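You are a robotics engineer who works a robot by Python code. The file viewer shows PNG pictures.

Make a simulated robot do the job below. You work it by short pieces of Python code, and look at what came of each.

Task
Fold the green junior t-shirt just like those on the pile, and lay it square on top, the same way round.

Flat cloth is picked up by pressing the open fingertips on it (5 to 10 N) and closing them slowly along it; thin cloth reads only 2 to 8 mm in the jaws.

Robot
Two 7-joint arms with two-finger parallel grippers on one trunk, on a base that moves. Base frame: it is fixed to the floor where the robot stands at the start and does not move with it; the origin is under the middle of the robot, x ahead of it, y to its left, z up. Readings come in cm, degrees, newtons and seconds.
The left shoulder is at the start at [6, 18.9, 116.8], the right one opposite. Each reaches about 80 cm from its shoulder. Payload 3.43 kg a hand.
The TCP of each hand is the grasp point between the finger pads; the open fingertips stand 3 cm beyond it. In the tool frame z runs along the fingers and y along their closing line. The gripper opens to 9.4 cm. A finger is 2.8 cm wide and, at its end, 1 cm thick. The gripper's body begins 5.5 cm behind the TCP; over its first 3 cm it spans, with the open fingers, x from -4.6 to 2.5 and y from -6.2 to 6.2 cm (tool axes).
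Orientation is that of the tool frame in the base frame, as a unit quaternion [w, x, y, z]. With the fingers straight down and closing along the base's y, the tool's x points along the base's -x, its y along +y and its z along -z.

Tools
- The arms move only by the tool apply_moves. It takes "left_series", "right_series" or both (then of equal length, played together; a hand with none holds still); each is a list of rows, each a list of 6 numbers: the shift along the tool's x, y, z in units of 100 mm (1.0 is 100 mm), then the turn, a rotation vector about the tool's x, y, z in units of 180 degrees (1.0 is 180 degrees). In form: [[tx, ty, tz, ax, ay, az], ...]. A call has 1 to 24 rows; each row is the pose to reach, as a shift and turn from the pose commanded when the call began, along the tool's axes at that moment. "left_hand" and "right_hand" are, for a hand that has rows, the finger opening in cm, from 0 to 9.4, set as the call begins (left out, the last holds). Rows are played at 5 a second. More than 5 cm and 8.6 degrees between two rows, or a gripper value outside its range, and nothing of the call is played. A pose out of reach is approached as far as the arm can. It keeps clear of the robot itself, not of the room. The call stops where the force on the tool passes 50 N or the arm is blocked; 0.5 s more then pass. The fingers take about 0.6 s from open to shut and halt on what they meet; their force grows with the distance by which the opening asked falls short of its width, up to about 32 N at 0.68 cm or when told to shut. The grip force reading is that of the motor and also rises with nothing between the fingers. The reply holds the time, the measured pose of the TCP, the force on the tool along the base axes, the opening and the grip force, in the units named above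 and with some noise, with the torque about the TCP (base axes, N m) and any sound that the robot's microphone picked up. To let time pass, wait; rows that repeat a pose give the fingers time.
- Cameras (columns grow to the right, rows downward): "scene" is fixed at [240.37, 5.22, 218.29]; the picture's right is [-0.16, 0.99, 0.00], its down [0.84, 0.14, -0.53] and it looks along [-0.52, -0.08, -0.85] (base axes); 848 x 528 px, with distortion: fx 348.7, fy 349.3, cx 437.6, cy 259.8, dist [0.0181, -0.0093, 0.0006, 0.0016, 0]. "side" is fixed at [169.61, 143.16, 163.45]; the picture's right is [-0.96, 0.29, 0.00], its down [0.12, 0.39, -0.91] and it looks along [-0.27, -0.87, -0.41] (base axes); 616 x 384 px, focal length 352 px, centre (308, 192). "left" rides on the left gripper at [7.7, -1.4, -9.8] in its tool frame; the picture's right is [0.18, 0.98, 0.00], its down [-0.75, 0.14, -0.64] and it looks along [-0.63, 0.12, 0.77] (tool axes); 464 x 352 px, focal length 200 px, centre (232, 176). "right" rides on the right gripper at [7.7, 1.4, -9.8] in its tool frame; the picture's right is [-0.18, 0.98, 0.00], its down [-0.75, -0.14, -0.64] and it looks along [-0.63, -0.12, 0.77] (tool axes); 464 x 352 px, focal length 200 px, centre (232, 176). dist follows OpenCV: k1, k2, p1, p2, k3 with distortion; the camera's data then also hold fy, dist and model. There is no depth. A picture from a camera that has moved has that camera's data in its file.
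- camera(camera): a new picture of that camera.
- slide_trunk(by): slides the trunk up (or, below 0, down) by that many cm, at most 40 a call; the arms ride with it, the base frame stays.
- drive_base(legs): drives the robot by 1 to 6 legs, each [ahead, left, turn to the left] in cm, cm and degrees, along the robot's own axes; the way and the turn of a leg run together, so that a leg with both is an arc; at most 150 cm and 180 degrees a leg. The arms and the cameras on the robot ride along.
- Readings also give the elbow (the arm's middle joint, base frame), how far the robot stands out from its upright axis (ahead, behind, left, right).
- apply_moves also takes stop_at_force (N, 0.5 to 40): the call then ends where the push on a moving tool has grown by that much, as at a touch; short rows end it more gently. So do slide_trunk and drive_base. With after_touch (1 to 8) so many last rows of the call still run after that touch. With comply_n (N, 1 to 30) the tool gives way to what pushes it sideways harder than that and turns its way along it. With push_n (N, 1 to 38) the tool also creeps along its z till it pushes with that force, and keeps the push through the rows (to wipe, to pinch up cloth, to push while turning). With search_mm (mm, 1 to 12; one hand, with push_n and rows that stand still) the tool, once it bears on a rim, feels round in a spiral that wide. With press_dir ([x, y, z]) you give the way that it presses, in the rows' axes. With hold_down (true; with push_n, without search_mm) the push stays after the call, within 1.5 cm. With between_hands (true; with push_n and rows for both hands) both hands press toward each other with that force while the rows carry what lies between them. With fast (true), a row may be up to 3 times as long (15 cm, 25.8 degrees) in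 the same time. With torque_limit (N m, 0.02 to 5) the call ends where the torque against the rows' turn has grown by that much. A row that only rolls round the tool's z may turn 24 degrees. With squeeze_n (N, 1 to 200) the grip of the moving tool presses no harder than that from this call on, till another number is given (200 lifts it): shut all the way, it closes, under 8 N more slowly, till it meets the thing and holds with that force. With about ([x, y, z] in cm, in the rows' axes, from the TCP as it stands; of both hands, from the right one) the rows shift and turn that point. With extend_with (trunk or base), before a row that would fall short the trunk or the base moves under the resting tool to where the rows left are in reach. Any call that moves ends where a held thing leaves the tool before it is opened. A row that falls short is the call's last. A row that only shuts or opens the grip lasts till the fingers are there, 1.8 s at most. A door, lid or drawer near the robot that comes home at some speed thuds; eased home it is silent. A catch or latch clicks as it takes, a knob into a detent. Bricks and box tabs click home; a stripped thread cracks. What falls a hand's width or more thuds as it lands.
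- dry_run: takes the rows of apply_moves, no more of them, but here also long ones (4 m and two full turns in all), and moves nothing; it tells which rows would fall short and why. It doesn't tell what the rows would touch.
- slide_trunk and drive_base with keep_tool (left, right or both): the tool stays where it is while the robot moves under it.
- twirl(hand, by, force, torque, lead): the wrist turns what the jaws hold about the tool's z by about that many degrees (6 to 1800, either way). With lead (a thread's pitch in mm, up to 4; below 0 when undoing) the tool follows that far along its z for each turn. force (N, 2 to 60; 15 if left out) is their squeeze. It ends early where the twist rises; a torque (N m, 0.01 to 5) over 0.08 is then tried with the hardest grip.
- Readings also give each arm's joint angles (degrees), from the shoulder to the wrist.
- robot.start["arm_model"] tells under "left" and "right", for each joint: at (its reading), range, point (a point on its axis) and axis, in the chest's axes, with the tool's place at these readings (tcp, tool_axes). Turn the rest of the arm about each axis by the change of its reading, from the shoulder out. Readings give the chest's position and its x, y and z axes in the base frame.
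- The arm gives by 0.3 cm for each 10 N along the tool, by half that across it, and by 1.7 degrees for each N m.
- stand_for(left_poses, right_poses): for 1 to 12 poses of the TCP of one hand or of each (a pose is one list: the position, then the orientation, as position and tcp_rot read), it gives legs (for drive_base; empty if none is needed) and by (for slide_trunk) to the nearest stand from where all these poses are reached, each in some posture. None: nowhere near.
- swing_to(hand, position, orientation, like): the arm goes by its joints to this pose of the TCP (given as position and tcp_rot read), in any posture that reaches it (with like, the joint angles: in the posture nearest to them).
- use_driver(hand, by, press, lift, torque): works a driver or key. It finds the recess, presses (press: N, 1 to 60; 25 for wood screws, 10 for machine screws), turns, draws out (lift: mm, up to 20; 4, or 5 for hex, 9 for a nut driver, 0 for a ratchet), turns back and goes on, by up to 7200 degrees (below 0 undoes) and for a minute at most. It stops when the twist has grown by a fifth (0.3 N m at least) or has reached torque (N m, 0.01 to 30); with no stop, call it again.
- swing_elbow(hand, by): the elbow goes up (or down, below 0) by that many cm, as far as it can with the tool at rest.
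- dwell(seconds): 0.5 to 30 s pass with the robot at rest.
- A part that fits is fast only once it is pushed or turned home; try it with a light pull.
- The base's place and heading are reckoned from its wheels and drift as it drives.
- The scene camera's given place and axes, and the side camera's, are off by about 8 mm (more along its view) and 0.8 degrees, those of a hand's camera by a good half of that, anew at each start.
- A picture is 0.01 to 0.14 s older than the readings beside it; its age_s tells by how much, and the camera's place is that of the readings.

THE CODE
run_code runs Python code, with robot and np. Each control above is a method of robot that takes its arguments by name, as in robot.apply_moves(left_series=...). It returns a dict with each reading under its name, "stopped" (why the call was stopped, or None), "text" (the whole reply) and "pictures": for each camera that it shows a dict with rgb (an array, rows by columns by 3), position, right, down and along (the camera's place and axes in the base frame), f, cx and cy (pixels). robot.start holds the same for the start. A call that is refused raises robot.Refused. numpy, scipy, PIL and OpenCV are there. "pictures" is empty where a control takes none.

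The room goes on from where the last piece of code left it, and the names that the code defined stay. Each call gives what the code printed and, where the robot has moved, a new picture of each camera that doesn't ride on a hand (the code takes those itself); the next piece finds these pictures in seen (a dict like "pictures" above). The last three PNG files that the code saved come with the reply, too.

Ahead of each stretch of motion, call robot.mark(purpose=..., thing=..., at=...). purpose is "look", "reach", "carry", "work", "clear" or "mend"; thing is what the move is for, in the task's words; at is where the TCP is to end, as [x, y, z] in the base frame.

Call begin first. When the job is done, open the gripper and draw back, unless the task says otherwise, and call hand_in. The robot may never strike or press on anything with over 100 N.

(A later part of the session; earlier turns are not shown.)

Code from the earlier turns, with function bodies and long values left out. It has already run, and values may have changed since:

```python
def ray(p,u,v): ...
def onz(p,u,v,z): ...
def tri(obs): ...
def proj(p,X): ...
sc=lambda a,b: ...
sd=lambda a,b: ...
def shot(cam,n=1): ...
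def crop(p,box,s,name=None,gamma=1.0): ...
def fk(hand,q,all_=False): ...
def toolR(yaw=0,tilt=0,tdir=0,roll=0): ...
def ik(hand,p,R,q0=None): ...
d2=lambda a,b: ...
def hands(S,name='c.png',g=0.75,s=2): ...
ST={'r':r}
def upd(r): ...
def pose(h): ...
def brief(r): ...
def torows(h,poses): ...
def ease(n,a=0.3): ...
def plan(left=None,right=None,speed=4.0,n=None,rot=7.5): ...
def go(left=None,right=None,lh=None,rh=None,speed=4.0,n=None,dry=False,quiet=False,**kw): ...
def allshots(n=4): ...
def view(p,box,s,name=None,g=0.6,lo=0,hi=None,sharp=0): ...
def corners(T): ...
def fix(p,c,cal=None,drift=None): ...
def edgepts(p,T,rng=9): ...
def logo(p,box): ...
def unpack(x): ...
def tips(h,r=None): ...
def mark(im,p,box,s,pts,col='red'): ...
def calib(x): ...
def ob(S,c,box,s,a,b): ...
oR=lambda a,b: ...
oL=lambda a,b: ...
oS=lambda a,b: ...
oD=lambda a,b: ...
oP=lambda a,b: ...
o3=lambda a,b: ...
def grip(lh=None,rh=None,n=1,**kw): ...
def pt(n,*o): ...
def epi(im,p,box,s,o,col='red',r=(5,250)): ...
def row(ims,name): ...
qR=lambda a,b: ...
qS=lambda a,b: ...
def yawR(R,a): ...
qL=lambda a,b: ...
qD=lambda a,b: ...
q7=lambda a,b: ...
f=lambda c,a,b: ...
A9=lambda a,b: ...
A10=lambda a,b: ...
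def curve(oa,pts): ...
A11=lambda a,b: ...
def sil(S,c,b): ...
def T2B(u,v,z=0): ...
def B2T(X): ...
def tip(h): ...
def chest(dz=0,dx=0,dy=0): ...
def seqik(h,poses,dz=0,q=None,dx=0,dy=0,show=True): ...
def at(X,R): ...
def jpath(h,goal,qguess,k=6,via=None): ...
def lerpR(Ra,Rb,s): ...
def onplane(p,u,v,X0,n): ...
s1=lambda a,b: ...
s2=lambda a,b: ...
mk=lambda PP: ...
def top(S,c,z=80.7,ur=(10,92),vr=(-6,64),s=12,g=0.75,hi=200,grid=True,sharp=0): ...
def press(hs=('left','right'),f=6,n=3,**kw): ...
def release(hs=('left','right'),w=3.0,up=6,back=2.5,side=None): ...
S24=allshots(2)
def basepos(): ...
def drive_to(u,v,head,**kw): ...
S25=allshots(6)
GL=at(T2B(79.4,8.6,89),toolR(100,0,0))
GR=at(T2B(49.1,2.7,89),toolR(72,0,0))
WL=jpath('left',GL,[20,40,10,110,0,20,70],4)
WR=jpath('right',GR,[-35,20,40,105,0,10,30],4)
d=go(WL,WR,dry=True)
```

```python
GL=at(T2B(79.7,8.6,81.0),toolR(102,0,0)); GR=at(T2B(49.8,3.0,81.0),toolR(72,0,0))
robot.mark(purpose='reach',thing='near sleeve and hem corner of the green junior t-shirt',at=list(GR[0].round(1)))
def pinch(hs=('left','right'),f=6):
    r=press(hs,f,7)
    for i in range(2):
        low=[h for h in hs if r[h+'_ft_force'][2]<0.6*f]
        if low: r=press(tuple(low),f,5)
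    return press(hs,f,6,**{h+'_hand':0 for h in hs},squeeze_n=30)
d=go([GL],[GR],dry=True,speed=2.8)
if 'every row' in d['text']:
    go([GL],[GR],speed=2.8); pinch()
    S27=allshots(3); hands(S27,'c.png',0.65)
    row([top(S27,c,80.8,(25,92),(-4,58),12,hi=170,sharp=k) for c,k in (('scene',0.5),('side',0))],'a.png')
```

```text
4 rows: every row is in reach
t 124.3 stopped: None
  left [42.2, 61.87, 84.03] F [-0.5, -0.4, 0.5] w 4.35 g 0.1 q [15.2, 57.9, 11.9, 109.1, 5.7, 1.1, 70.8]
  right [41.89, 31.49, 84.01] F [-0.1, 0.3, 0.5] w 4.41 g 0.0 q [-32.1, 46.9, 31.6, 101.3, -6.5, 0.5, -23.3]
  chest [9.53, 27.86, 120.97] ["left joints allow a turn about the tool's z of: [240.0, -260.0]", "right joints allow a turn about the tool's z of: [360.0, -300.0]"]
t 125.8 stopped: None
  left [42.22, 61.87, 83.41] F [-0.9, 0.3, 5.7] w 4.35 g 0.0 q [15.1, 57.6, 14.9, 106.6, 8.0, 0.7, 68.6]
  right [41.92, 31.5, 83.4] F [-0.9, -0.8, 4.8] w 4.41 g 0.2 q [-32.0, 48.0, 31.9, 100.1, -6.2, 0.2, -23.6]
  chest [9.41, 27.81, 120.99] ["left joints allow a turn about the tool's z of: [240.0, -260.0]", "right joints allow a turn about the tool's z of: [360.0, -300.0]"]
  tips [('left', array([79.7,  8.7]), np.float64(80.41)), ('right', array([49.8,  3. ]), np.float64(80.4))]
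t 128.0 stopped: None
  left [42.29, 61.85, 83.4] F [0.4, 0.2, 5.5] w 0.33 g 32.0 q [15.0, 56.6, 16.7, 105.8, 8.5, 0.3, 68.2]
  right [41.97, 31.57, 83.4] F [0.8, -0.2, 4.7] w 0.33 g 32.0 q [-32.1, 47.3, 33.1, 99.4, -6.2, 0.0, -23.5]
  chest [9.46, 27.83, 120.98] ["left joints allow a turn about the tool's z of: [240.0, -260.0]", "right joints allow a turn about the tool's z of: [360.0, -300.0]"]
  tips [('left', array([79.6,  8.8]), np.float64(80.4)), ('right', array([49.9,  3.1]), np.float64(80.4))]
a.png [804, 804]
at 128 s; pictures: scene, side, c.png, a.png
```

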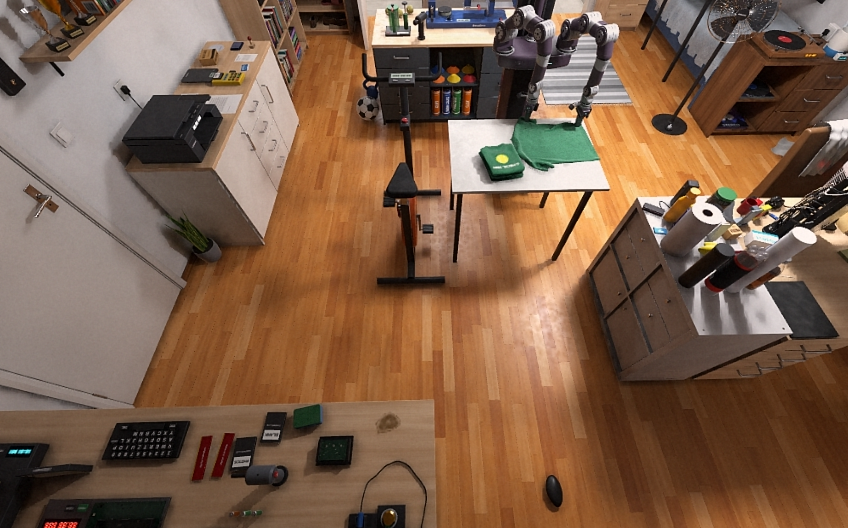

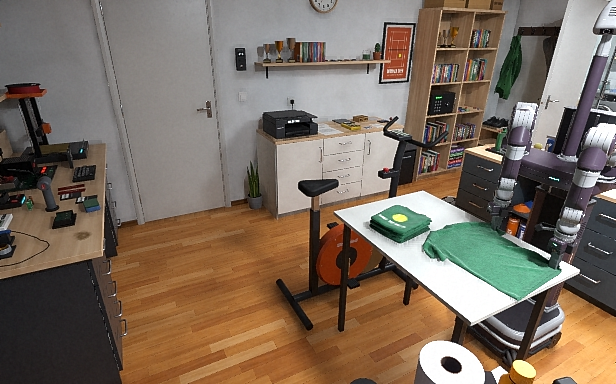

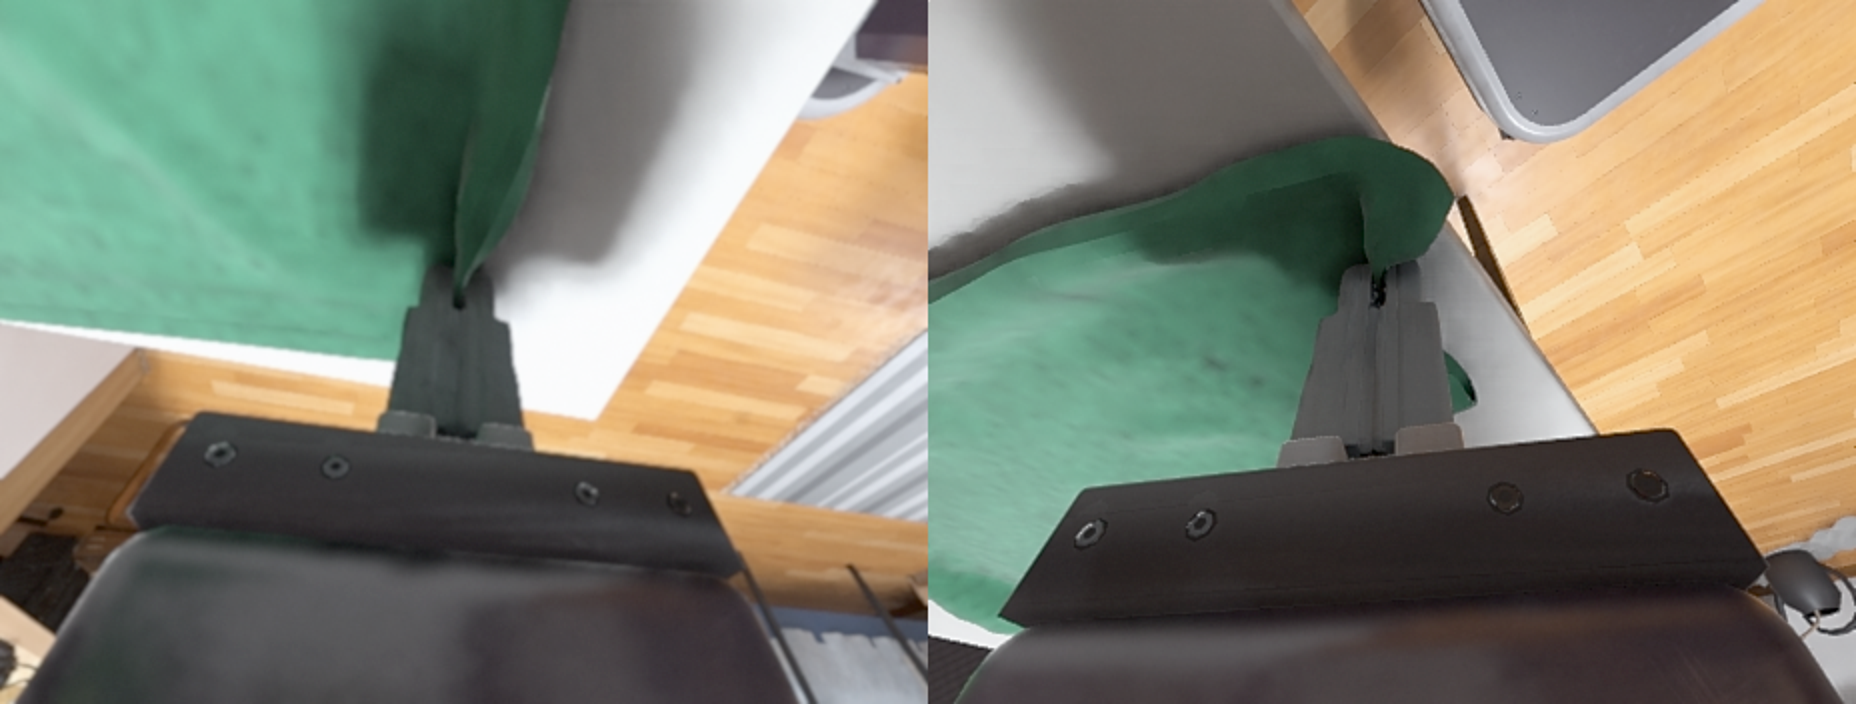

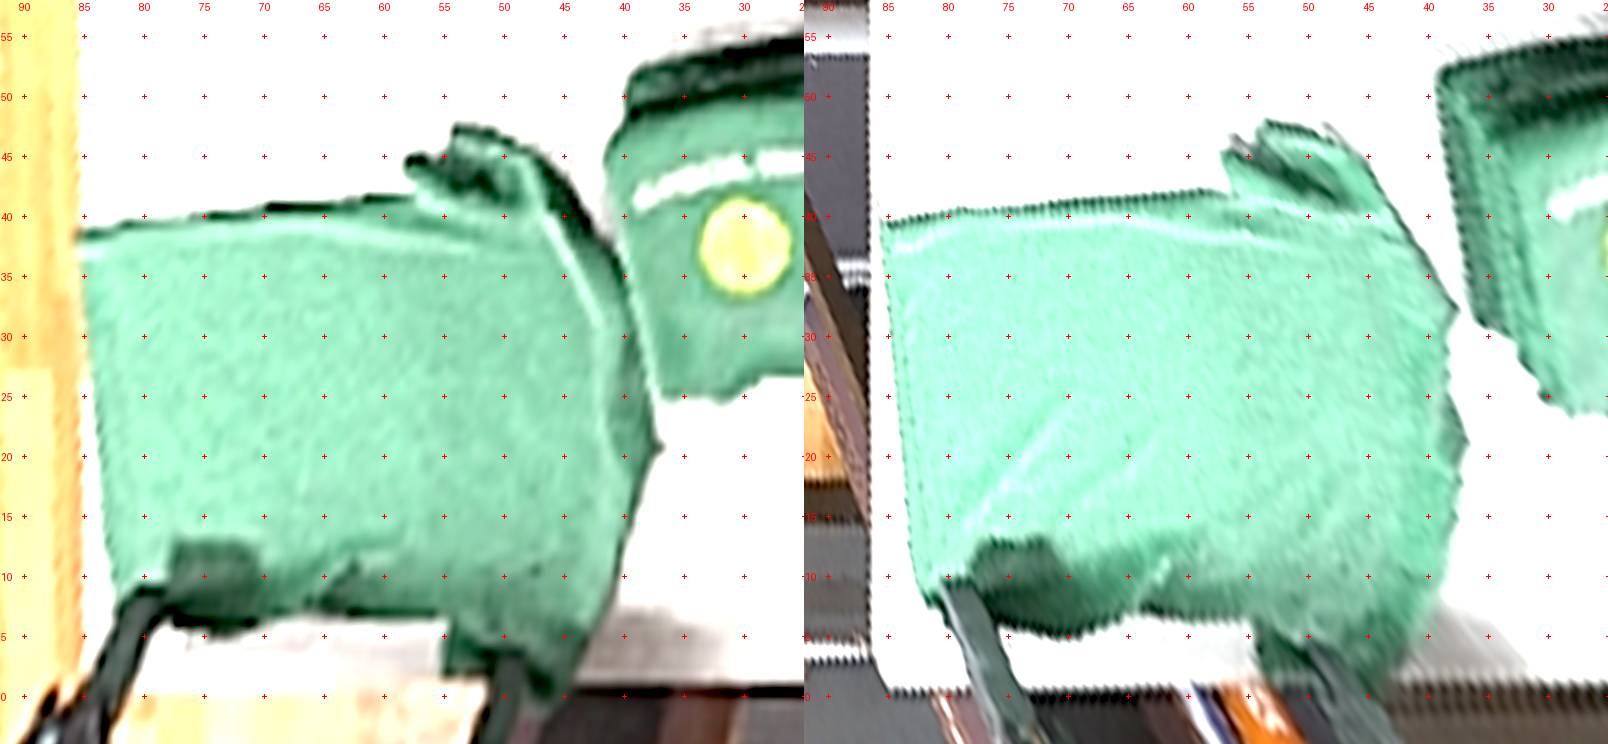

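```python
WL=[at(T2B(79.6,8.2,82.3),toolR(102,3,190)),at(T2B(79.6,6.0,83.2),toolR(102,5,190))]
WR=[at(T2B(49.6,1.8,82.3),toolR(74,3,190)),at(T2B(49.9,-2.6,83.2),toolR(78,5,190))]
d=go(WL,WR,dry=True,speed=1.8)
if 'every row' in d['text']:
    robot.mark(purpose='work',thing='near side of the green junior t-shirt (fold in)',at=list(WR[-1][0].round(1)))
    go(WL,WR,speed=1.8)
    S28=allshots(5); hands(S28,'c.png',0.65)
    row([top(S28,c,80.6,(25,92),(-6,56),12,hi=170,sharp=k) for c,k in (('scene',0.5),('side',0))],'a.png')
```

```text
5 rows: every row is in reach
t 129.7 stopped: None
  left [39.78, 61.46, 86.01] F [0.0, 0.0, 0.5] w 0.33 g 32.0 q [15.6, 52.9, 14.7, 110.5, -8.1, 7.2, 84.2]
  right [36.61, 30.61, 86.04] F [-0.1, 0.2, 0.1] w 0.33 g 31.9 q [-36.2, 61.0, -1.6, 129.6, -28.6, -5.5, -2.9]
  chest [9.49, 27.87, 120.96] ["left joints allow a turn about the tool's z of: [260.0, -90.0]", "right joints allow a turn about the tool's z of: [170.0, -300.0]"]
a.png [804, 804]
at 130 s; pictures: scene, side, c.png, a.png
```

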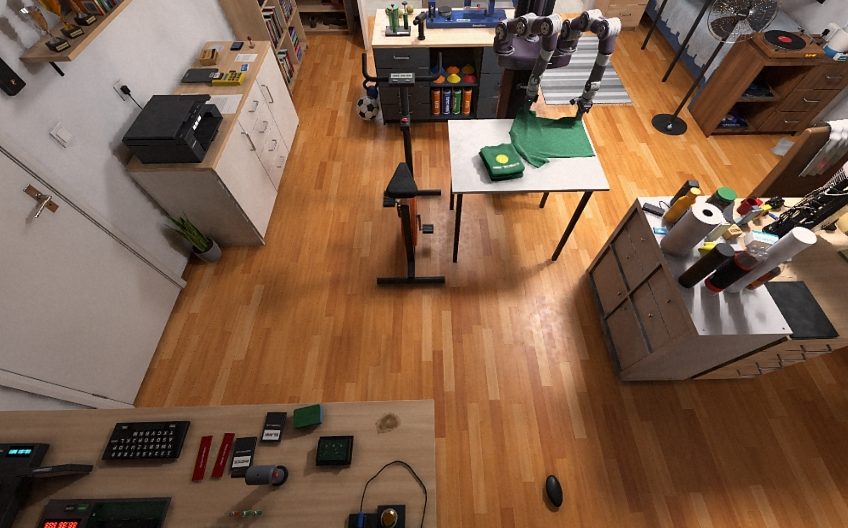

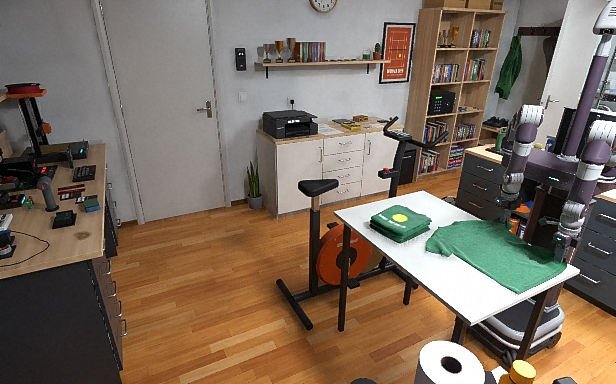

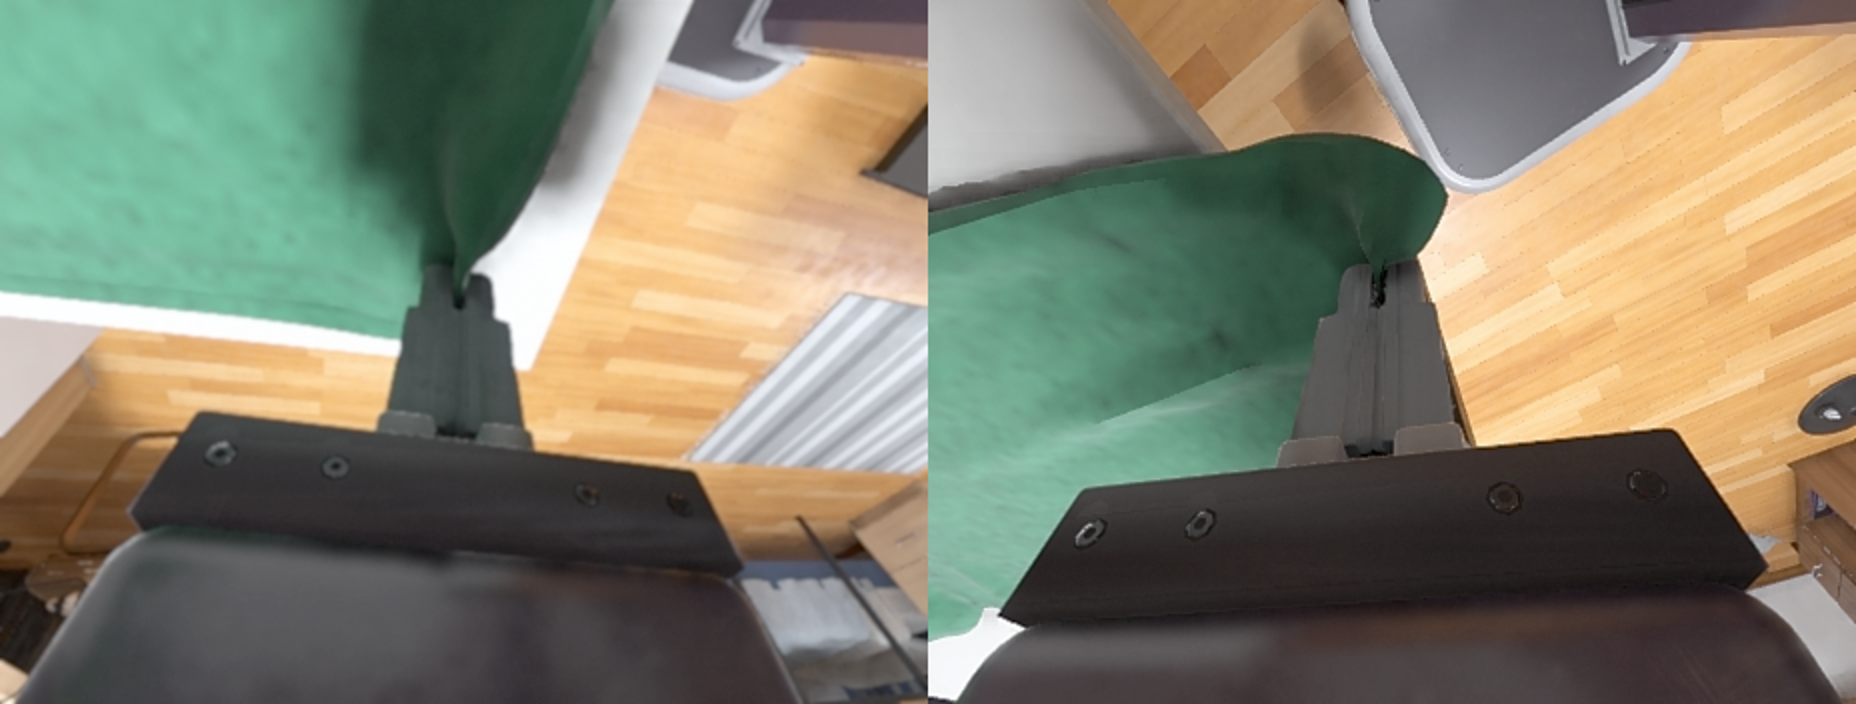

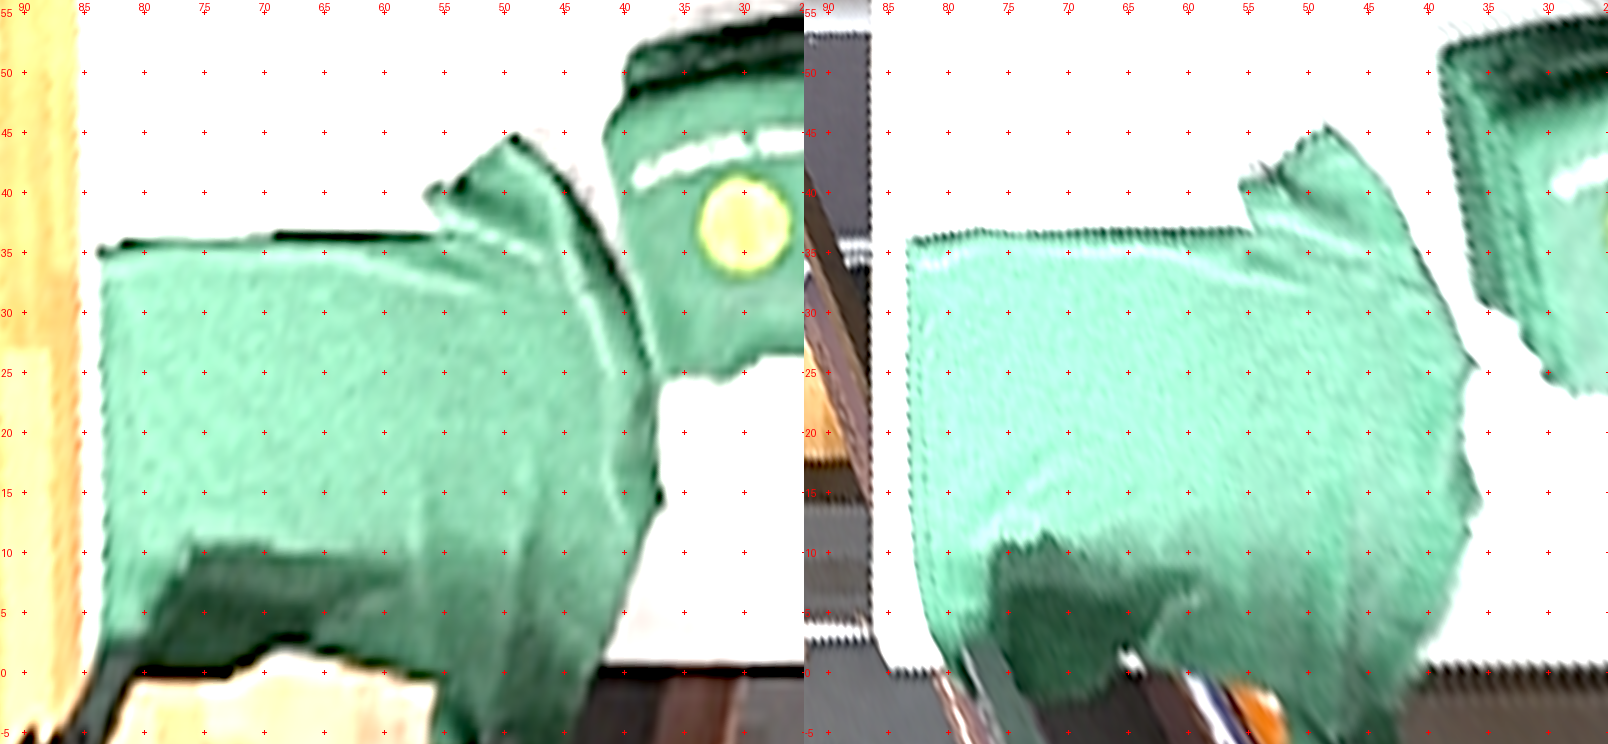

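```python
LP=[(79.6,7.3,86.0,101,4,190),(79.6,10.0,86.9,100,6,190),(79.6,12.6,85.3,100,10,190),(79.6,13.5,83.2,100,14,190),(79.6,13.2,82.0,100,15,190)]
RP=[(49.9,0.6,89.3,86,4,190),(49.9,9.0,93.0,100,5,190),(49.9,18.5,89.0,114,7,190),(49.9,22.6,83.8,122,8,190),(49.9,22.5,82.0,124,8,190)]
WL,WR=mk(LP),mk(RP)
d=go(WL,WR,dry=True,speed=3)
if 'every row' in d['text']:
    robot.mark(purpose='work',thing='near side of the green junior t-shirt (fold in)',at=list(WR[-1][0].round(1)))
    go(WL,WR,speed=3)
    S29=allshots(5); hands(S29,'c.png',0.65)
    row([top(S29,c,80.8,(25,92),(-6,56),12,hi=170,sharp=k) for c,k in (('scene',0.5),('side',0))],'a.png')
    view(S29['side'],(410,200,580,305),8,'b.png',0.9,hi=200)
```

```text
14 rows: right hand would fall short: row 5, 6, 7, 8, 9, 10, 11, 12, 13, 14 (row 5: joint 5 at its end (1 is at the shoulder); short by 2.6 cm and 4.0 degrees; another posture of the arm reaches the last pose; with extend_with the robot looks for a place from which the rows are in reach)
at 130 s; pictures: scene, side
```

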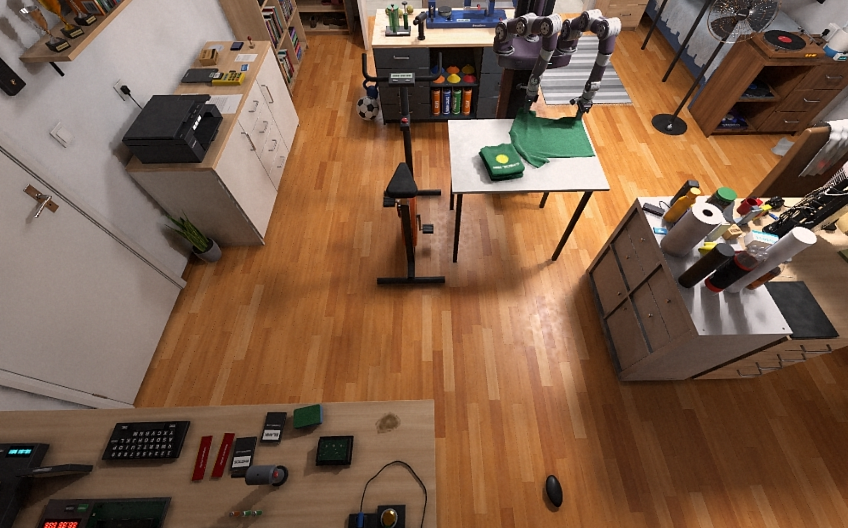

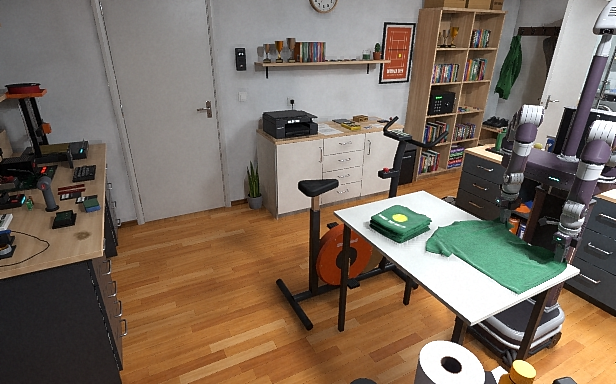

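```python
RP=[(49.9,-2.0,85.0,81,0,225),(49.9,0.6,89.3,86,0,222),(49.9,9.0,93.0,100,2,216),(49.9,18.5,89.0,114,5,211),(49.9,22.6,83.8,122,6,208),(49.9,22.5,82.0,124,6,208)]
LP=[(79.6,6.3,84.2,102,4,190),(79.6,7.3,86.0,101,4,195),(79.6,10.0,86.9,100,6,195),(79.6,12.6,85.3,100,10,195),(79.6,13.5,83.2,100,14,195),(79.6,13.2,82.0,100,15,195)]
WL,WR=mk(LP),mk(RP)
d=go(WL,WR,dry=True,speed=3)
if 'every row' in d['text']:
    robot.mark(purpose='work',thing='near side of the green junior t-shirt (fold in)',at=list(WR[-1][0].round(1)))
    go(WL,WR,speed=3)
    S29=allshots(5); hands(S29,'c.png',0.65)
    row([top(S29,c,80.8,(25,92),(-6,56),12,hi=170,sharp=k) for c,k in (('scene',0.5),('side',0))],'a.png')
    view(S29['side'],(410,200,580,305),8,'b.png',0.9,hi=200)
```

```text
14 rows: every row is in reach
t 133.4 stopped: None
  left [47.45, 62.81, 84.86] F [0.2, -0.4, 0.6] w 0.3 g 31.8 q [11.9, 67.1, 5.0, 86.6, -3.6, 36.2, 81.0]
  right [61.34, 35.2, 84.82] F [-0.2, 0.2, 0.6] w 0.33 g 32.1 q [-19.7, 83.4, -11.6, 70.1, 0.7, 44.2, -94.6]
  chest [9.62, 27.87, 120.97] ["left joints allow a turn about the tool's z of: [250.0, -90.0]", "right joints allow a turn about the tool's z of: [260.0, -70.0]"]
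a.png [804, 804]
at 133 s; pictures: scene, side, c.png, a.png, b.png
```

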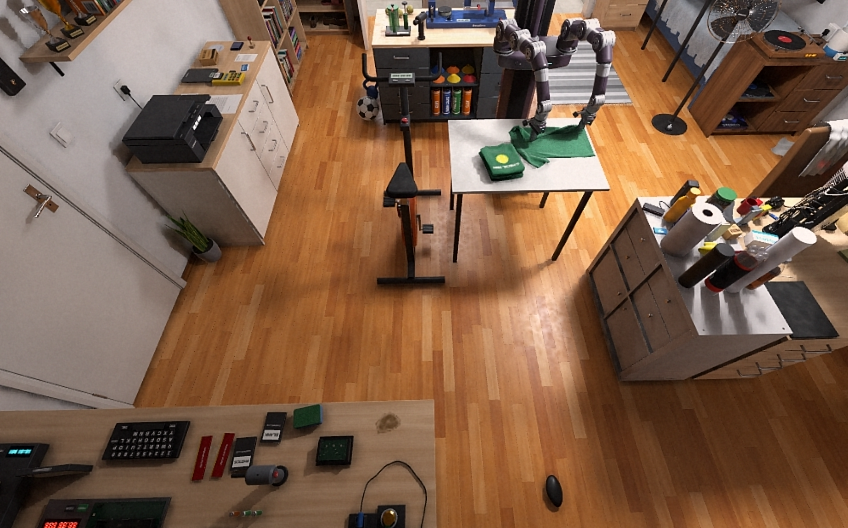

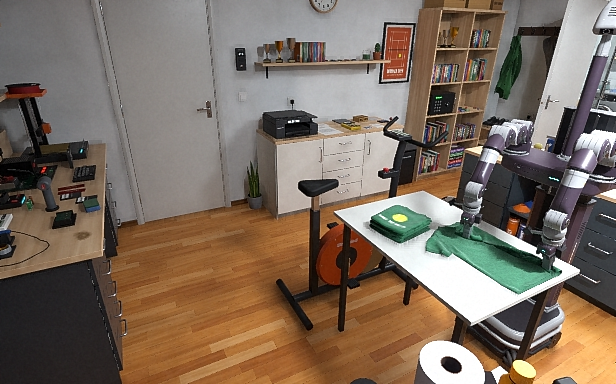

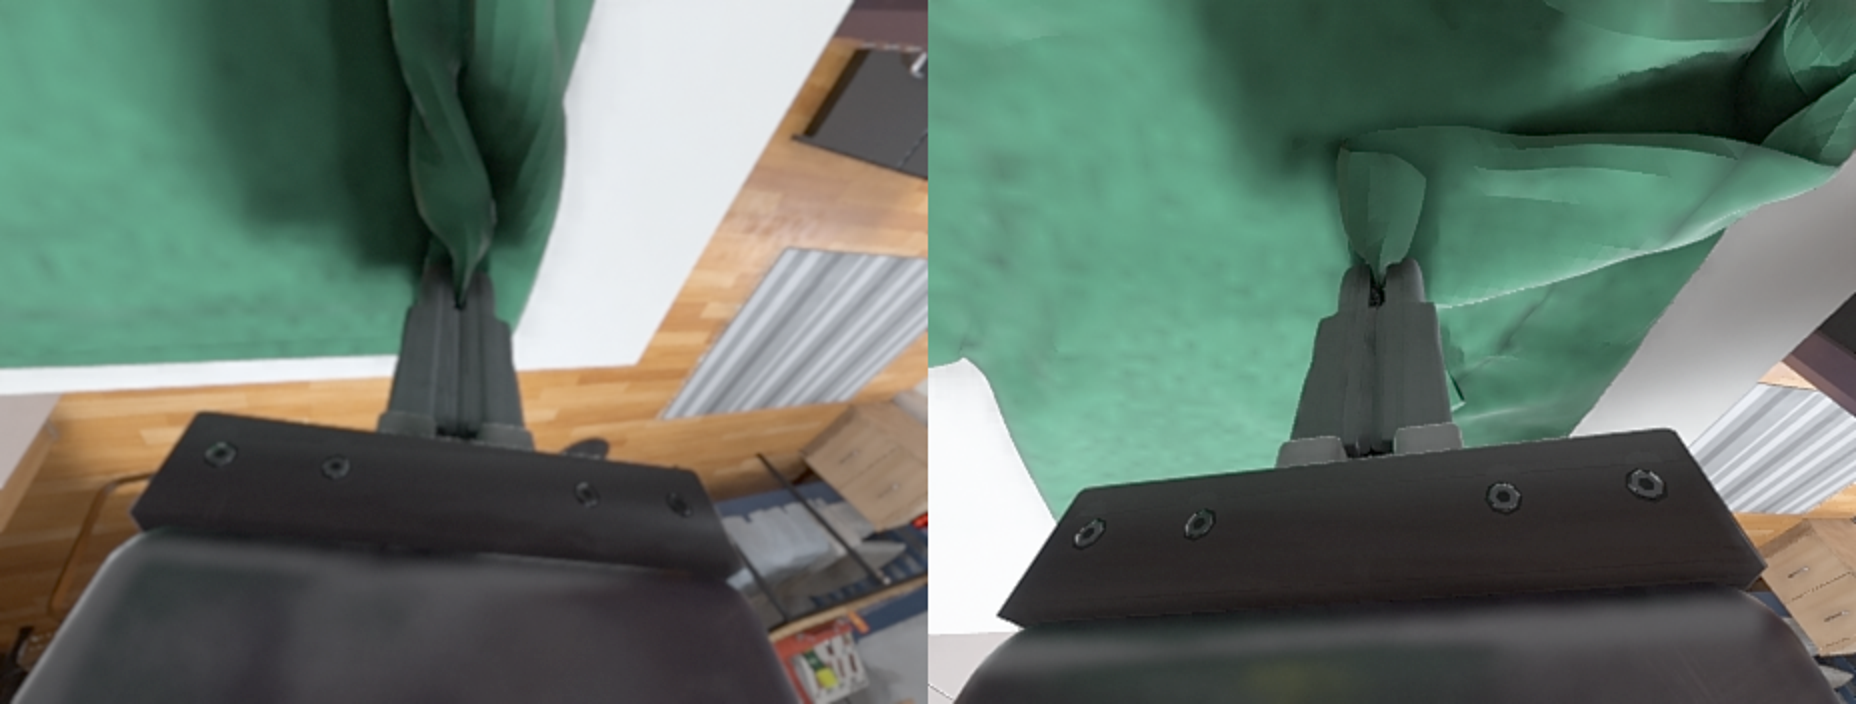

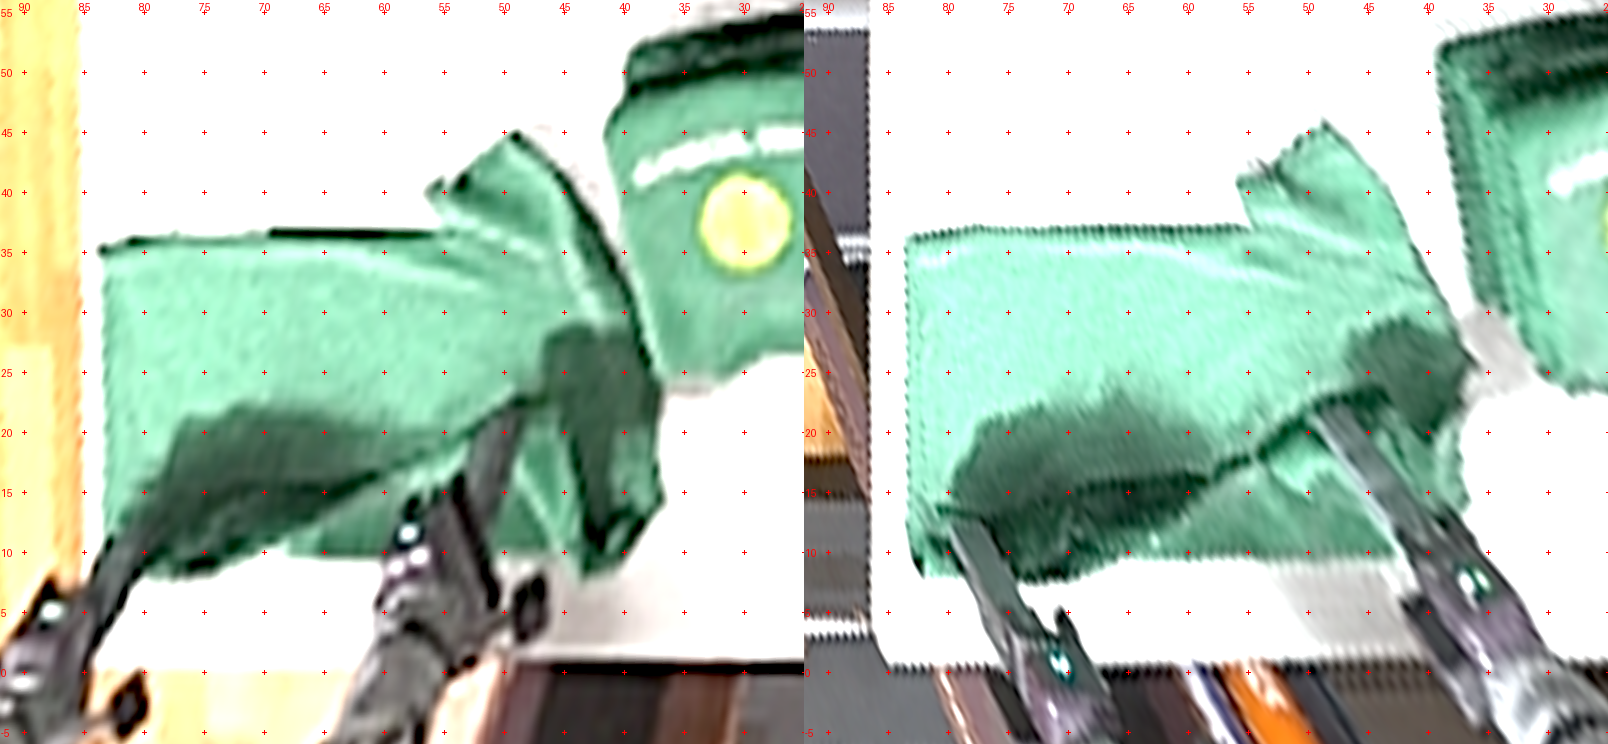

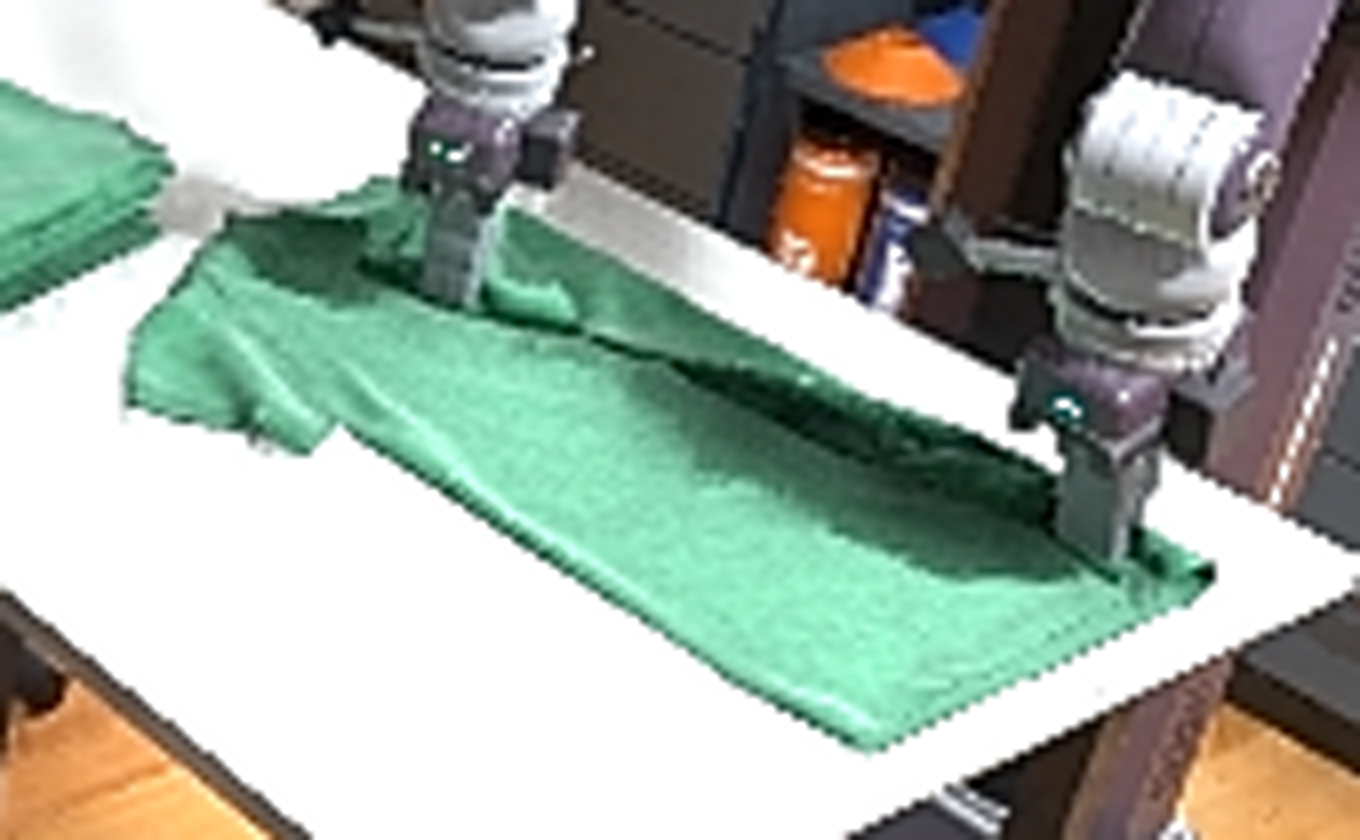

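```python
row([top(S29,'left',81,(70,90),(2,26),30,hi=150,sharp=1),top(S29,'right',81,(34,64),(2,30),30,hi=150)],'a.png')
view(S29['right'],(180,0,464,230),5,'b.png',0.7,hi=160)
view(S29['scene'],(503,112,600,170),15,'c.png',0.8,hi=150,sharp=0.6)
```

```text
a.png [600, 900]
at 133 s; pictures: a.png, b.png, c.png
```

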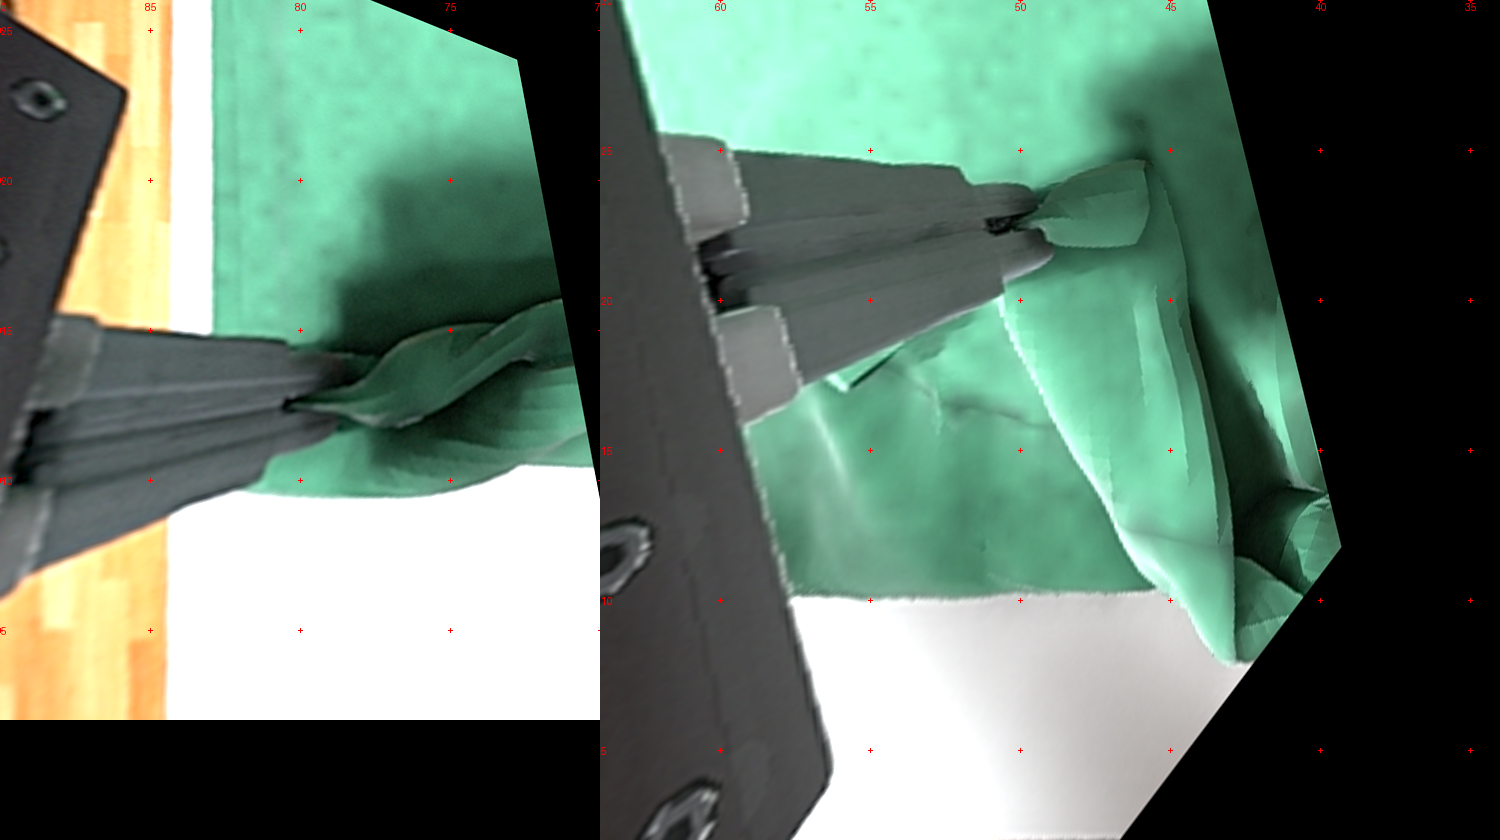

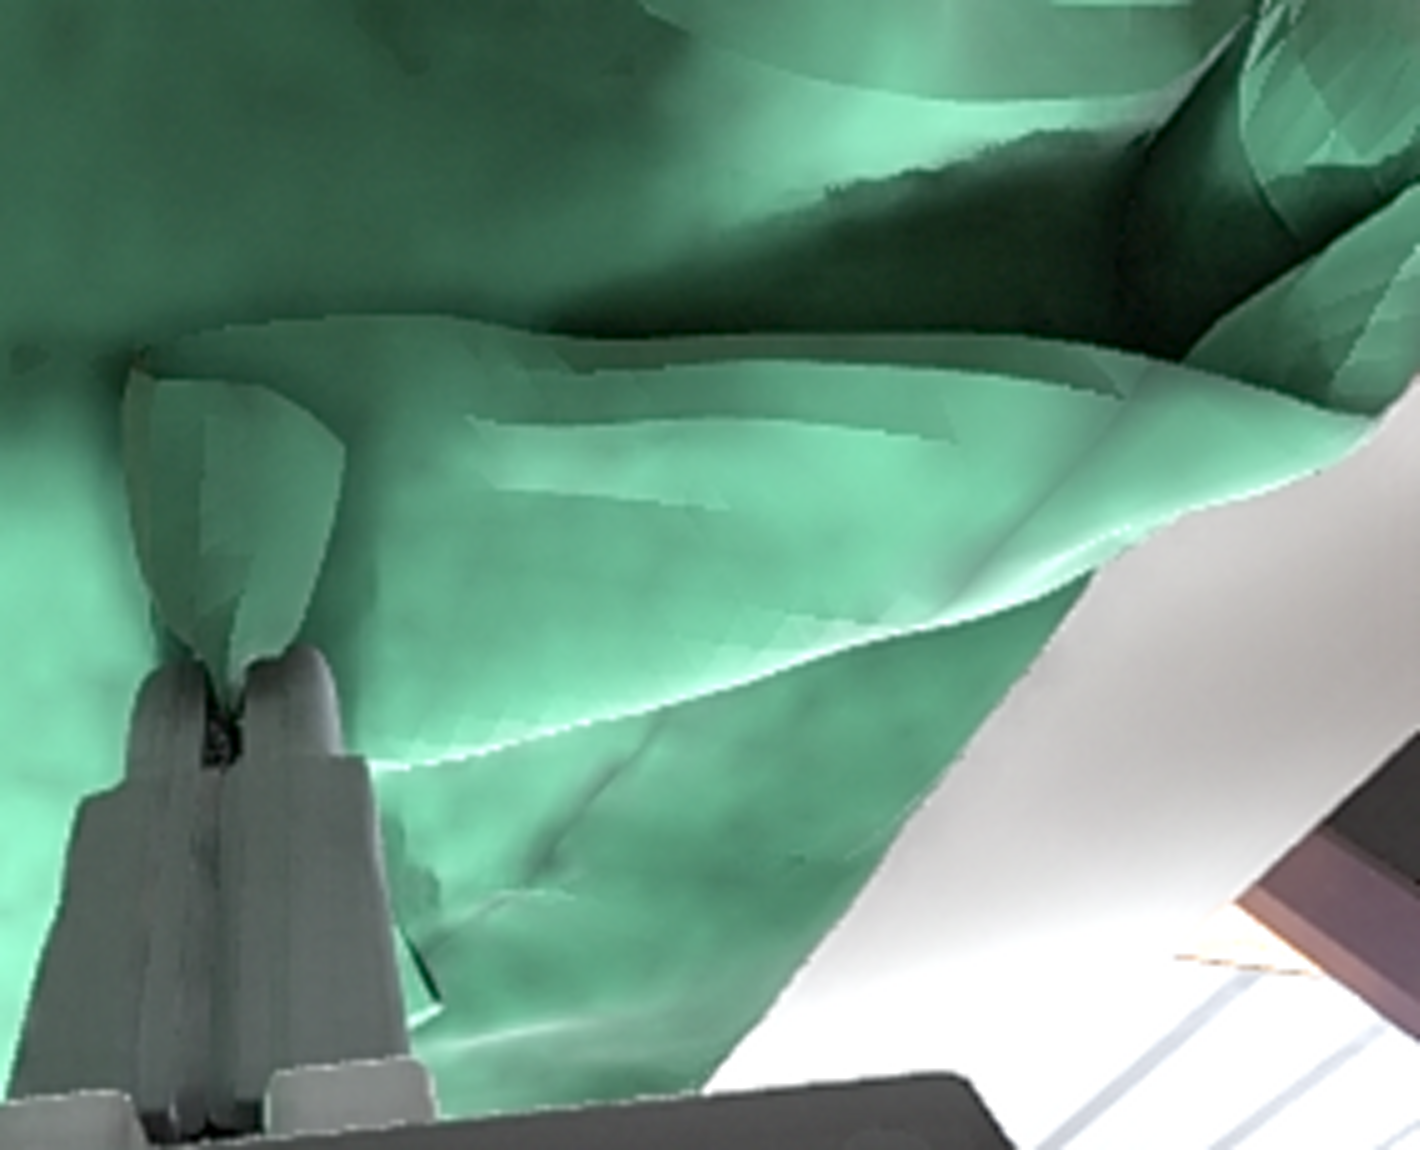

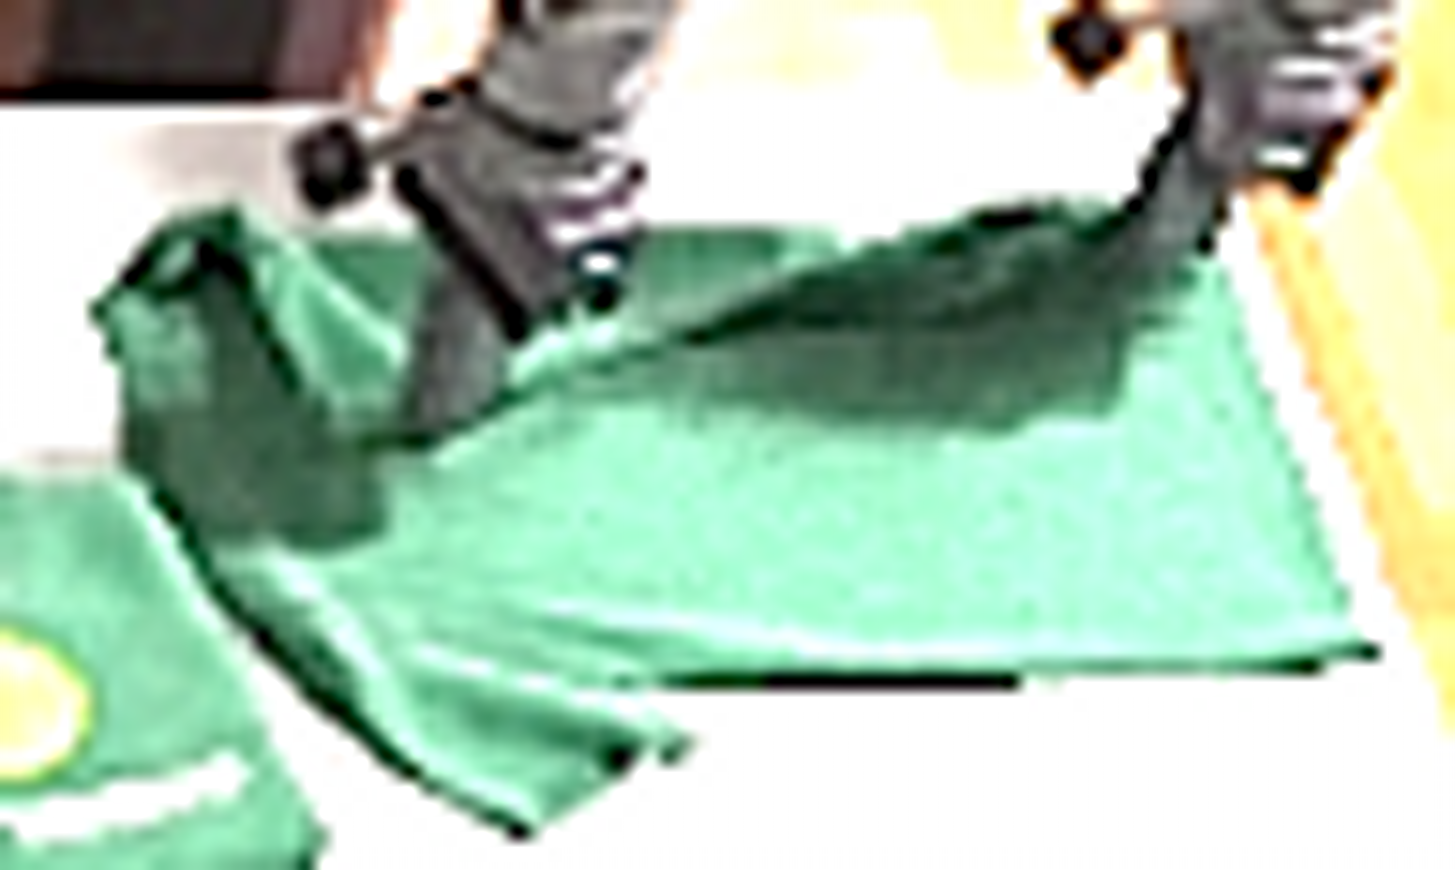

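```python
ev=T2B(0,1)-T2B(0,0); eu=T2B(1,0)-T2B(0,0)
robot.mark(purpose='clear',thing='near side of the green junior t-shirt',at=list((pose('right')[0]+3.5*ev+[0,0,8]).round(1)))
a={}
for h in ('left','right'):
    p0,R0=pose(h); a[h+'_series']=torows(h,[(p0+f*ev+np.array([0,0,z]),R0) for f,z in ((0.2,0),(0.9,0.0),(2.2,0.2),(3.6,0.8),(4.3,3.0),(4.3,6),(4.0,8.5))]); a[h+'_hand']=2.5
d=robot.dry_run(**{k:v for k,v in a.items() if 'series' in k}); print(d['text'])
r=upd(robot.apply_moves(**a)); brief(r)
S30=allshots(5); hands(S30,'c.png',0.65)
row([top(S30,c,81,(25,92),(-6,56),12,hi=170,sharp=k) for c,k in (('scene',0.5),('side',0))],'a.png')
view(S30['side'],(410,200,580,305),8,'b.png',0.9,hi=200)
```

```text
right hand would fall short: row 5, 6, 7 (row 5: joint 6 at its end (1 is at the shoulder); short by 2.1 cm and 0.0 degrees; no clear posture reaches the last pose from here; it does with the base 10.0 cm ahead and 0.0 to the left; it does with the tool turned by [8.0, -12.0, 0.0] degrees about the base axes; with extend_with the robot looks for a place from which the rows are in reach)
t 134.9 stopped: None
  left [51.74, 63.48, 87.89] F [0.5, 0.1, 0.5] w 2.52 g 0.1 q [10.7, 68.8, 0.9, 78.5, -2.4, 46.7, 80.8]
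  right [64.81, 35.74, 85.9] F [-0.3, 0.2, 0.5] w 2.52 g 0.1 q [-18.5, 89.9, -14.5, 55.7, 0.4, 55.0, -95.7]
  chest [9.6, 27.84, 120.96] ['right hand out of reach, approached as far as the arm can: row 5 (row 5: joint 6 at its end (1 is at the shoulder); short by 2.1 cm and 0.0 degrees)', "left joints allow a turn about the tool's z of: [250.0, -90.0]", "right joints allow a turn about the tool's z of: [260.0, -70.0]"]
a.png [804, 804]
at 135 s; pictures: scene, side, c.png, a.png, b.png
```

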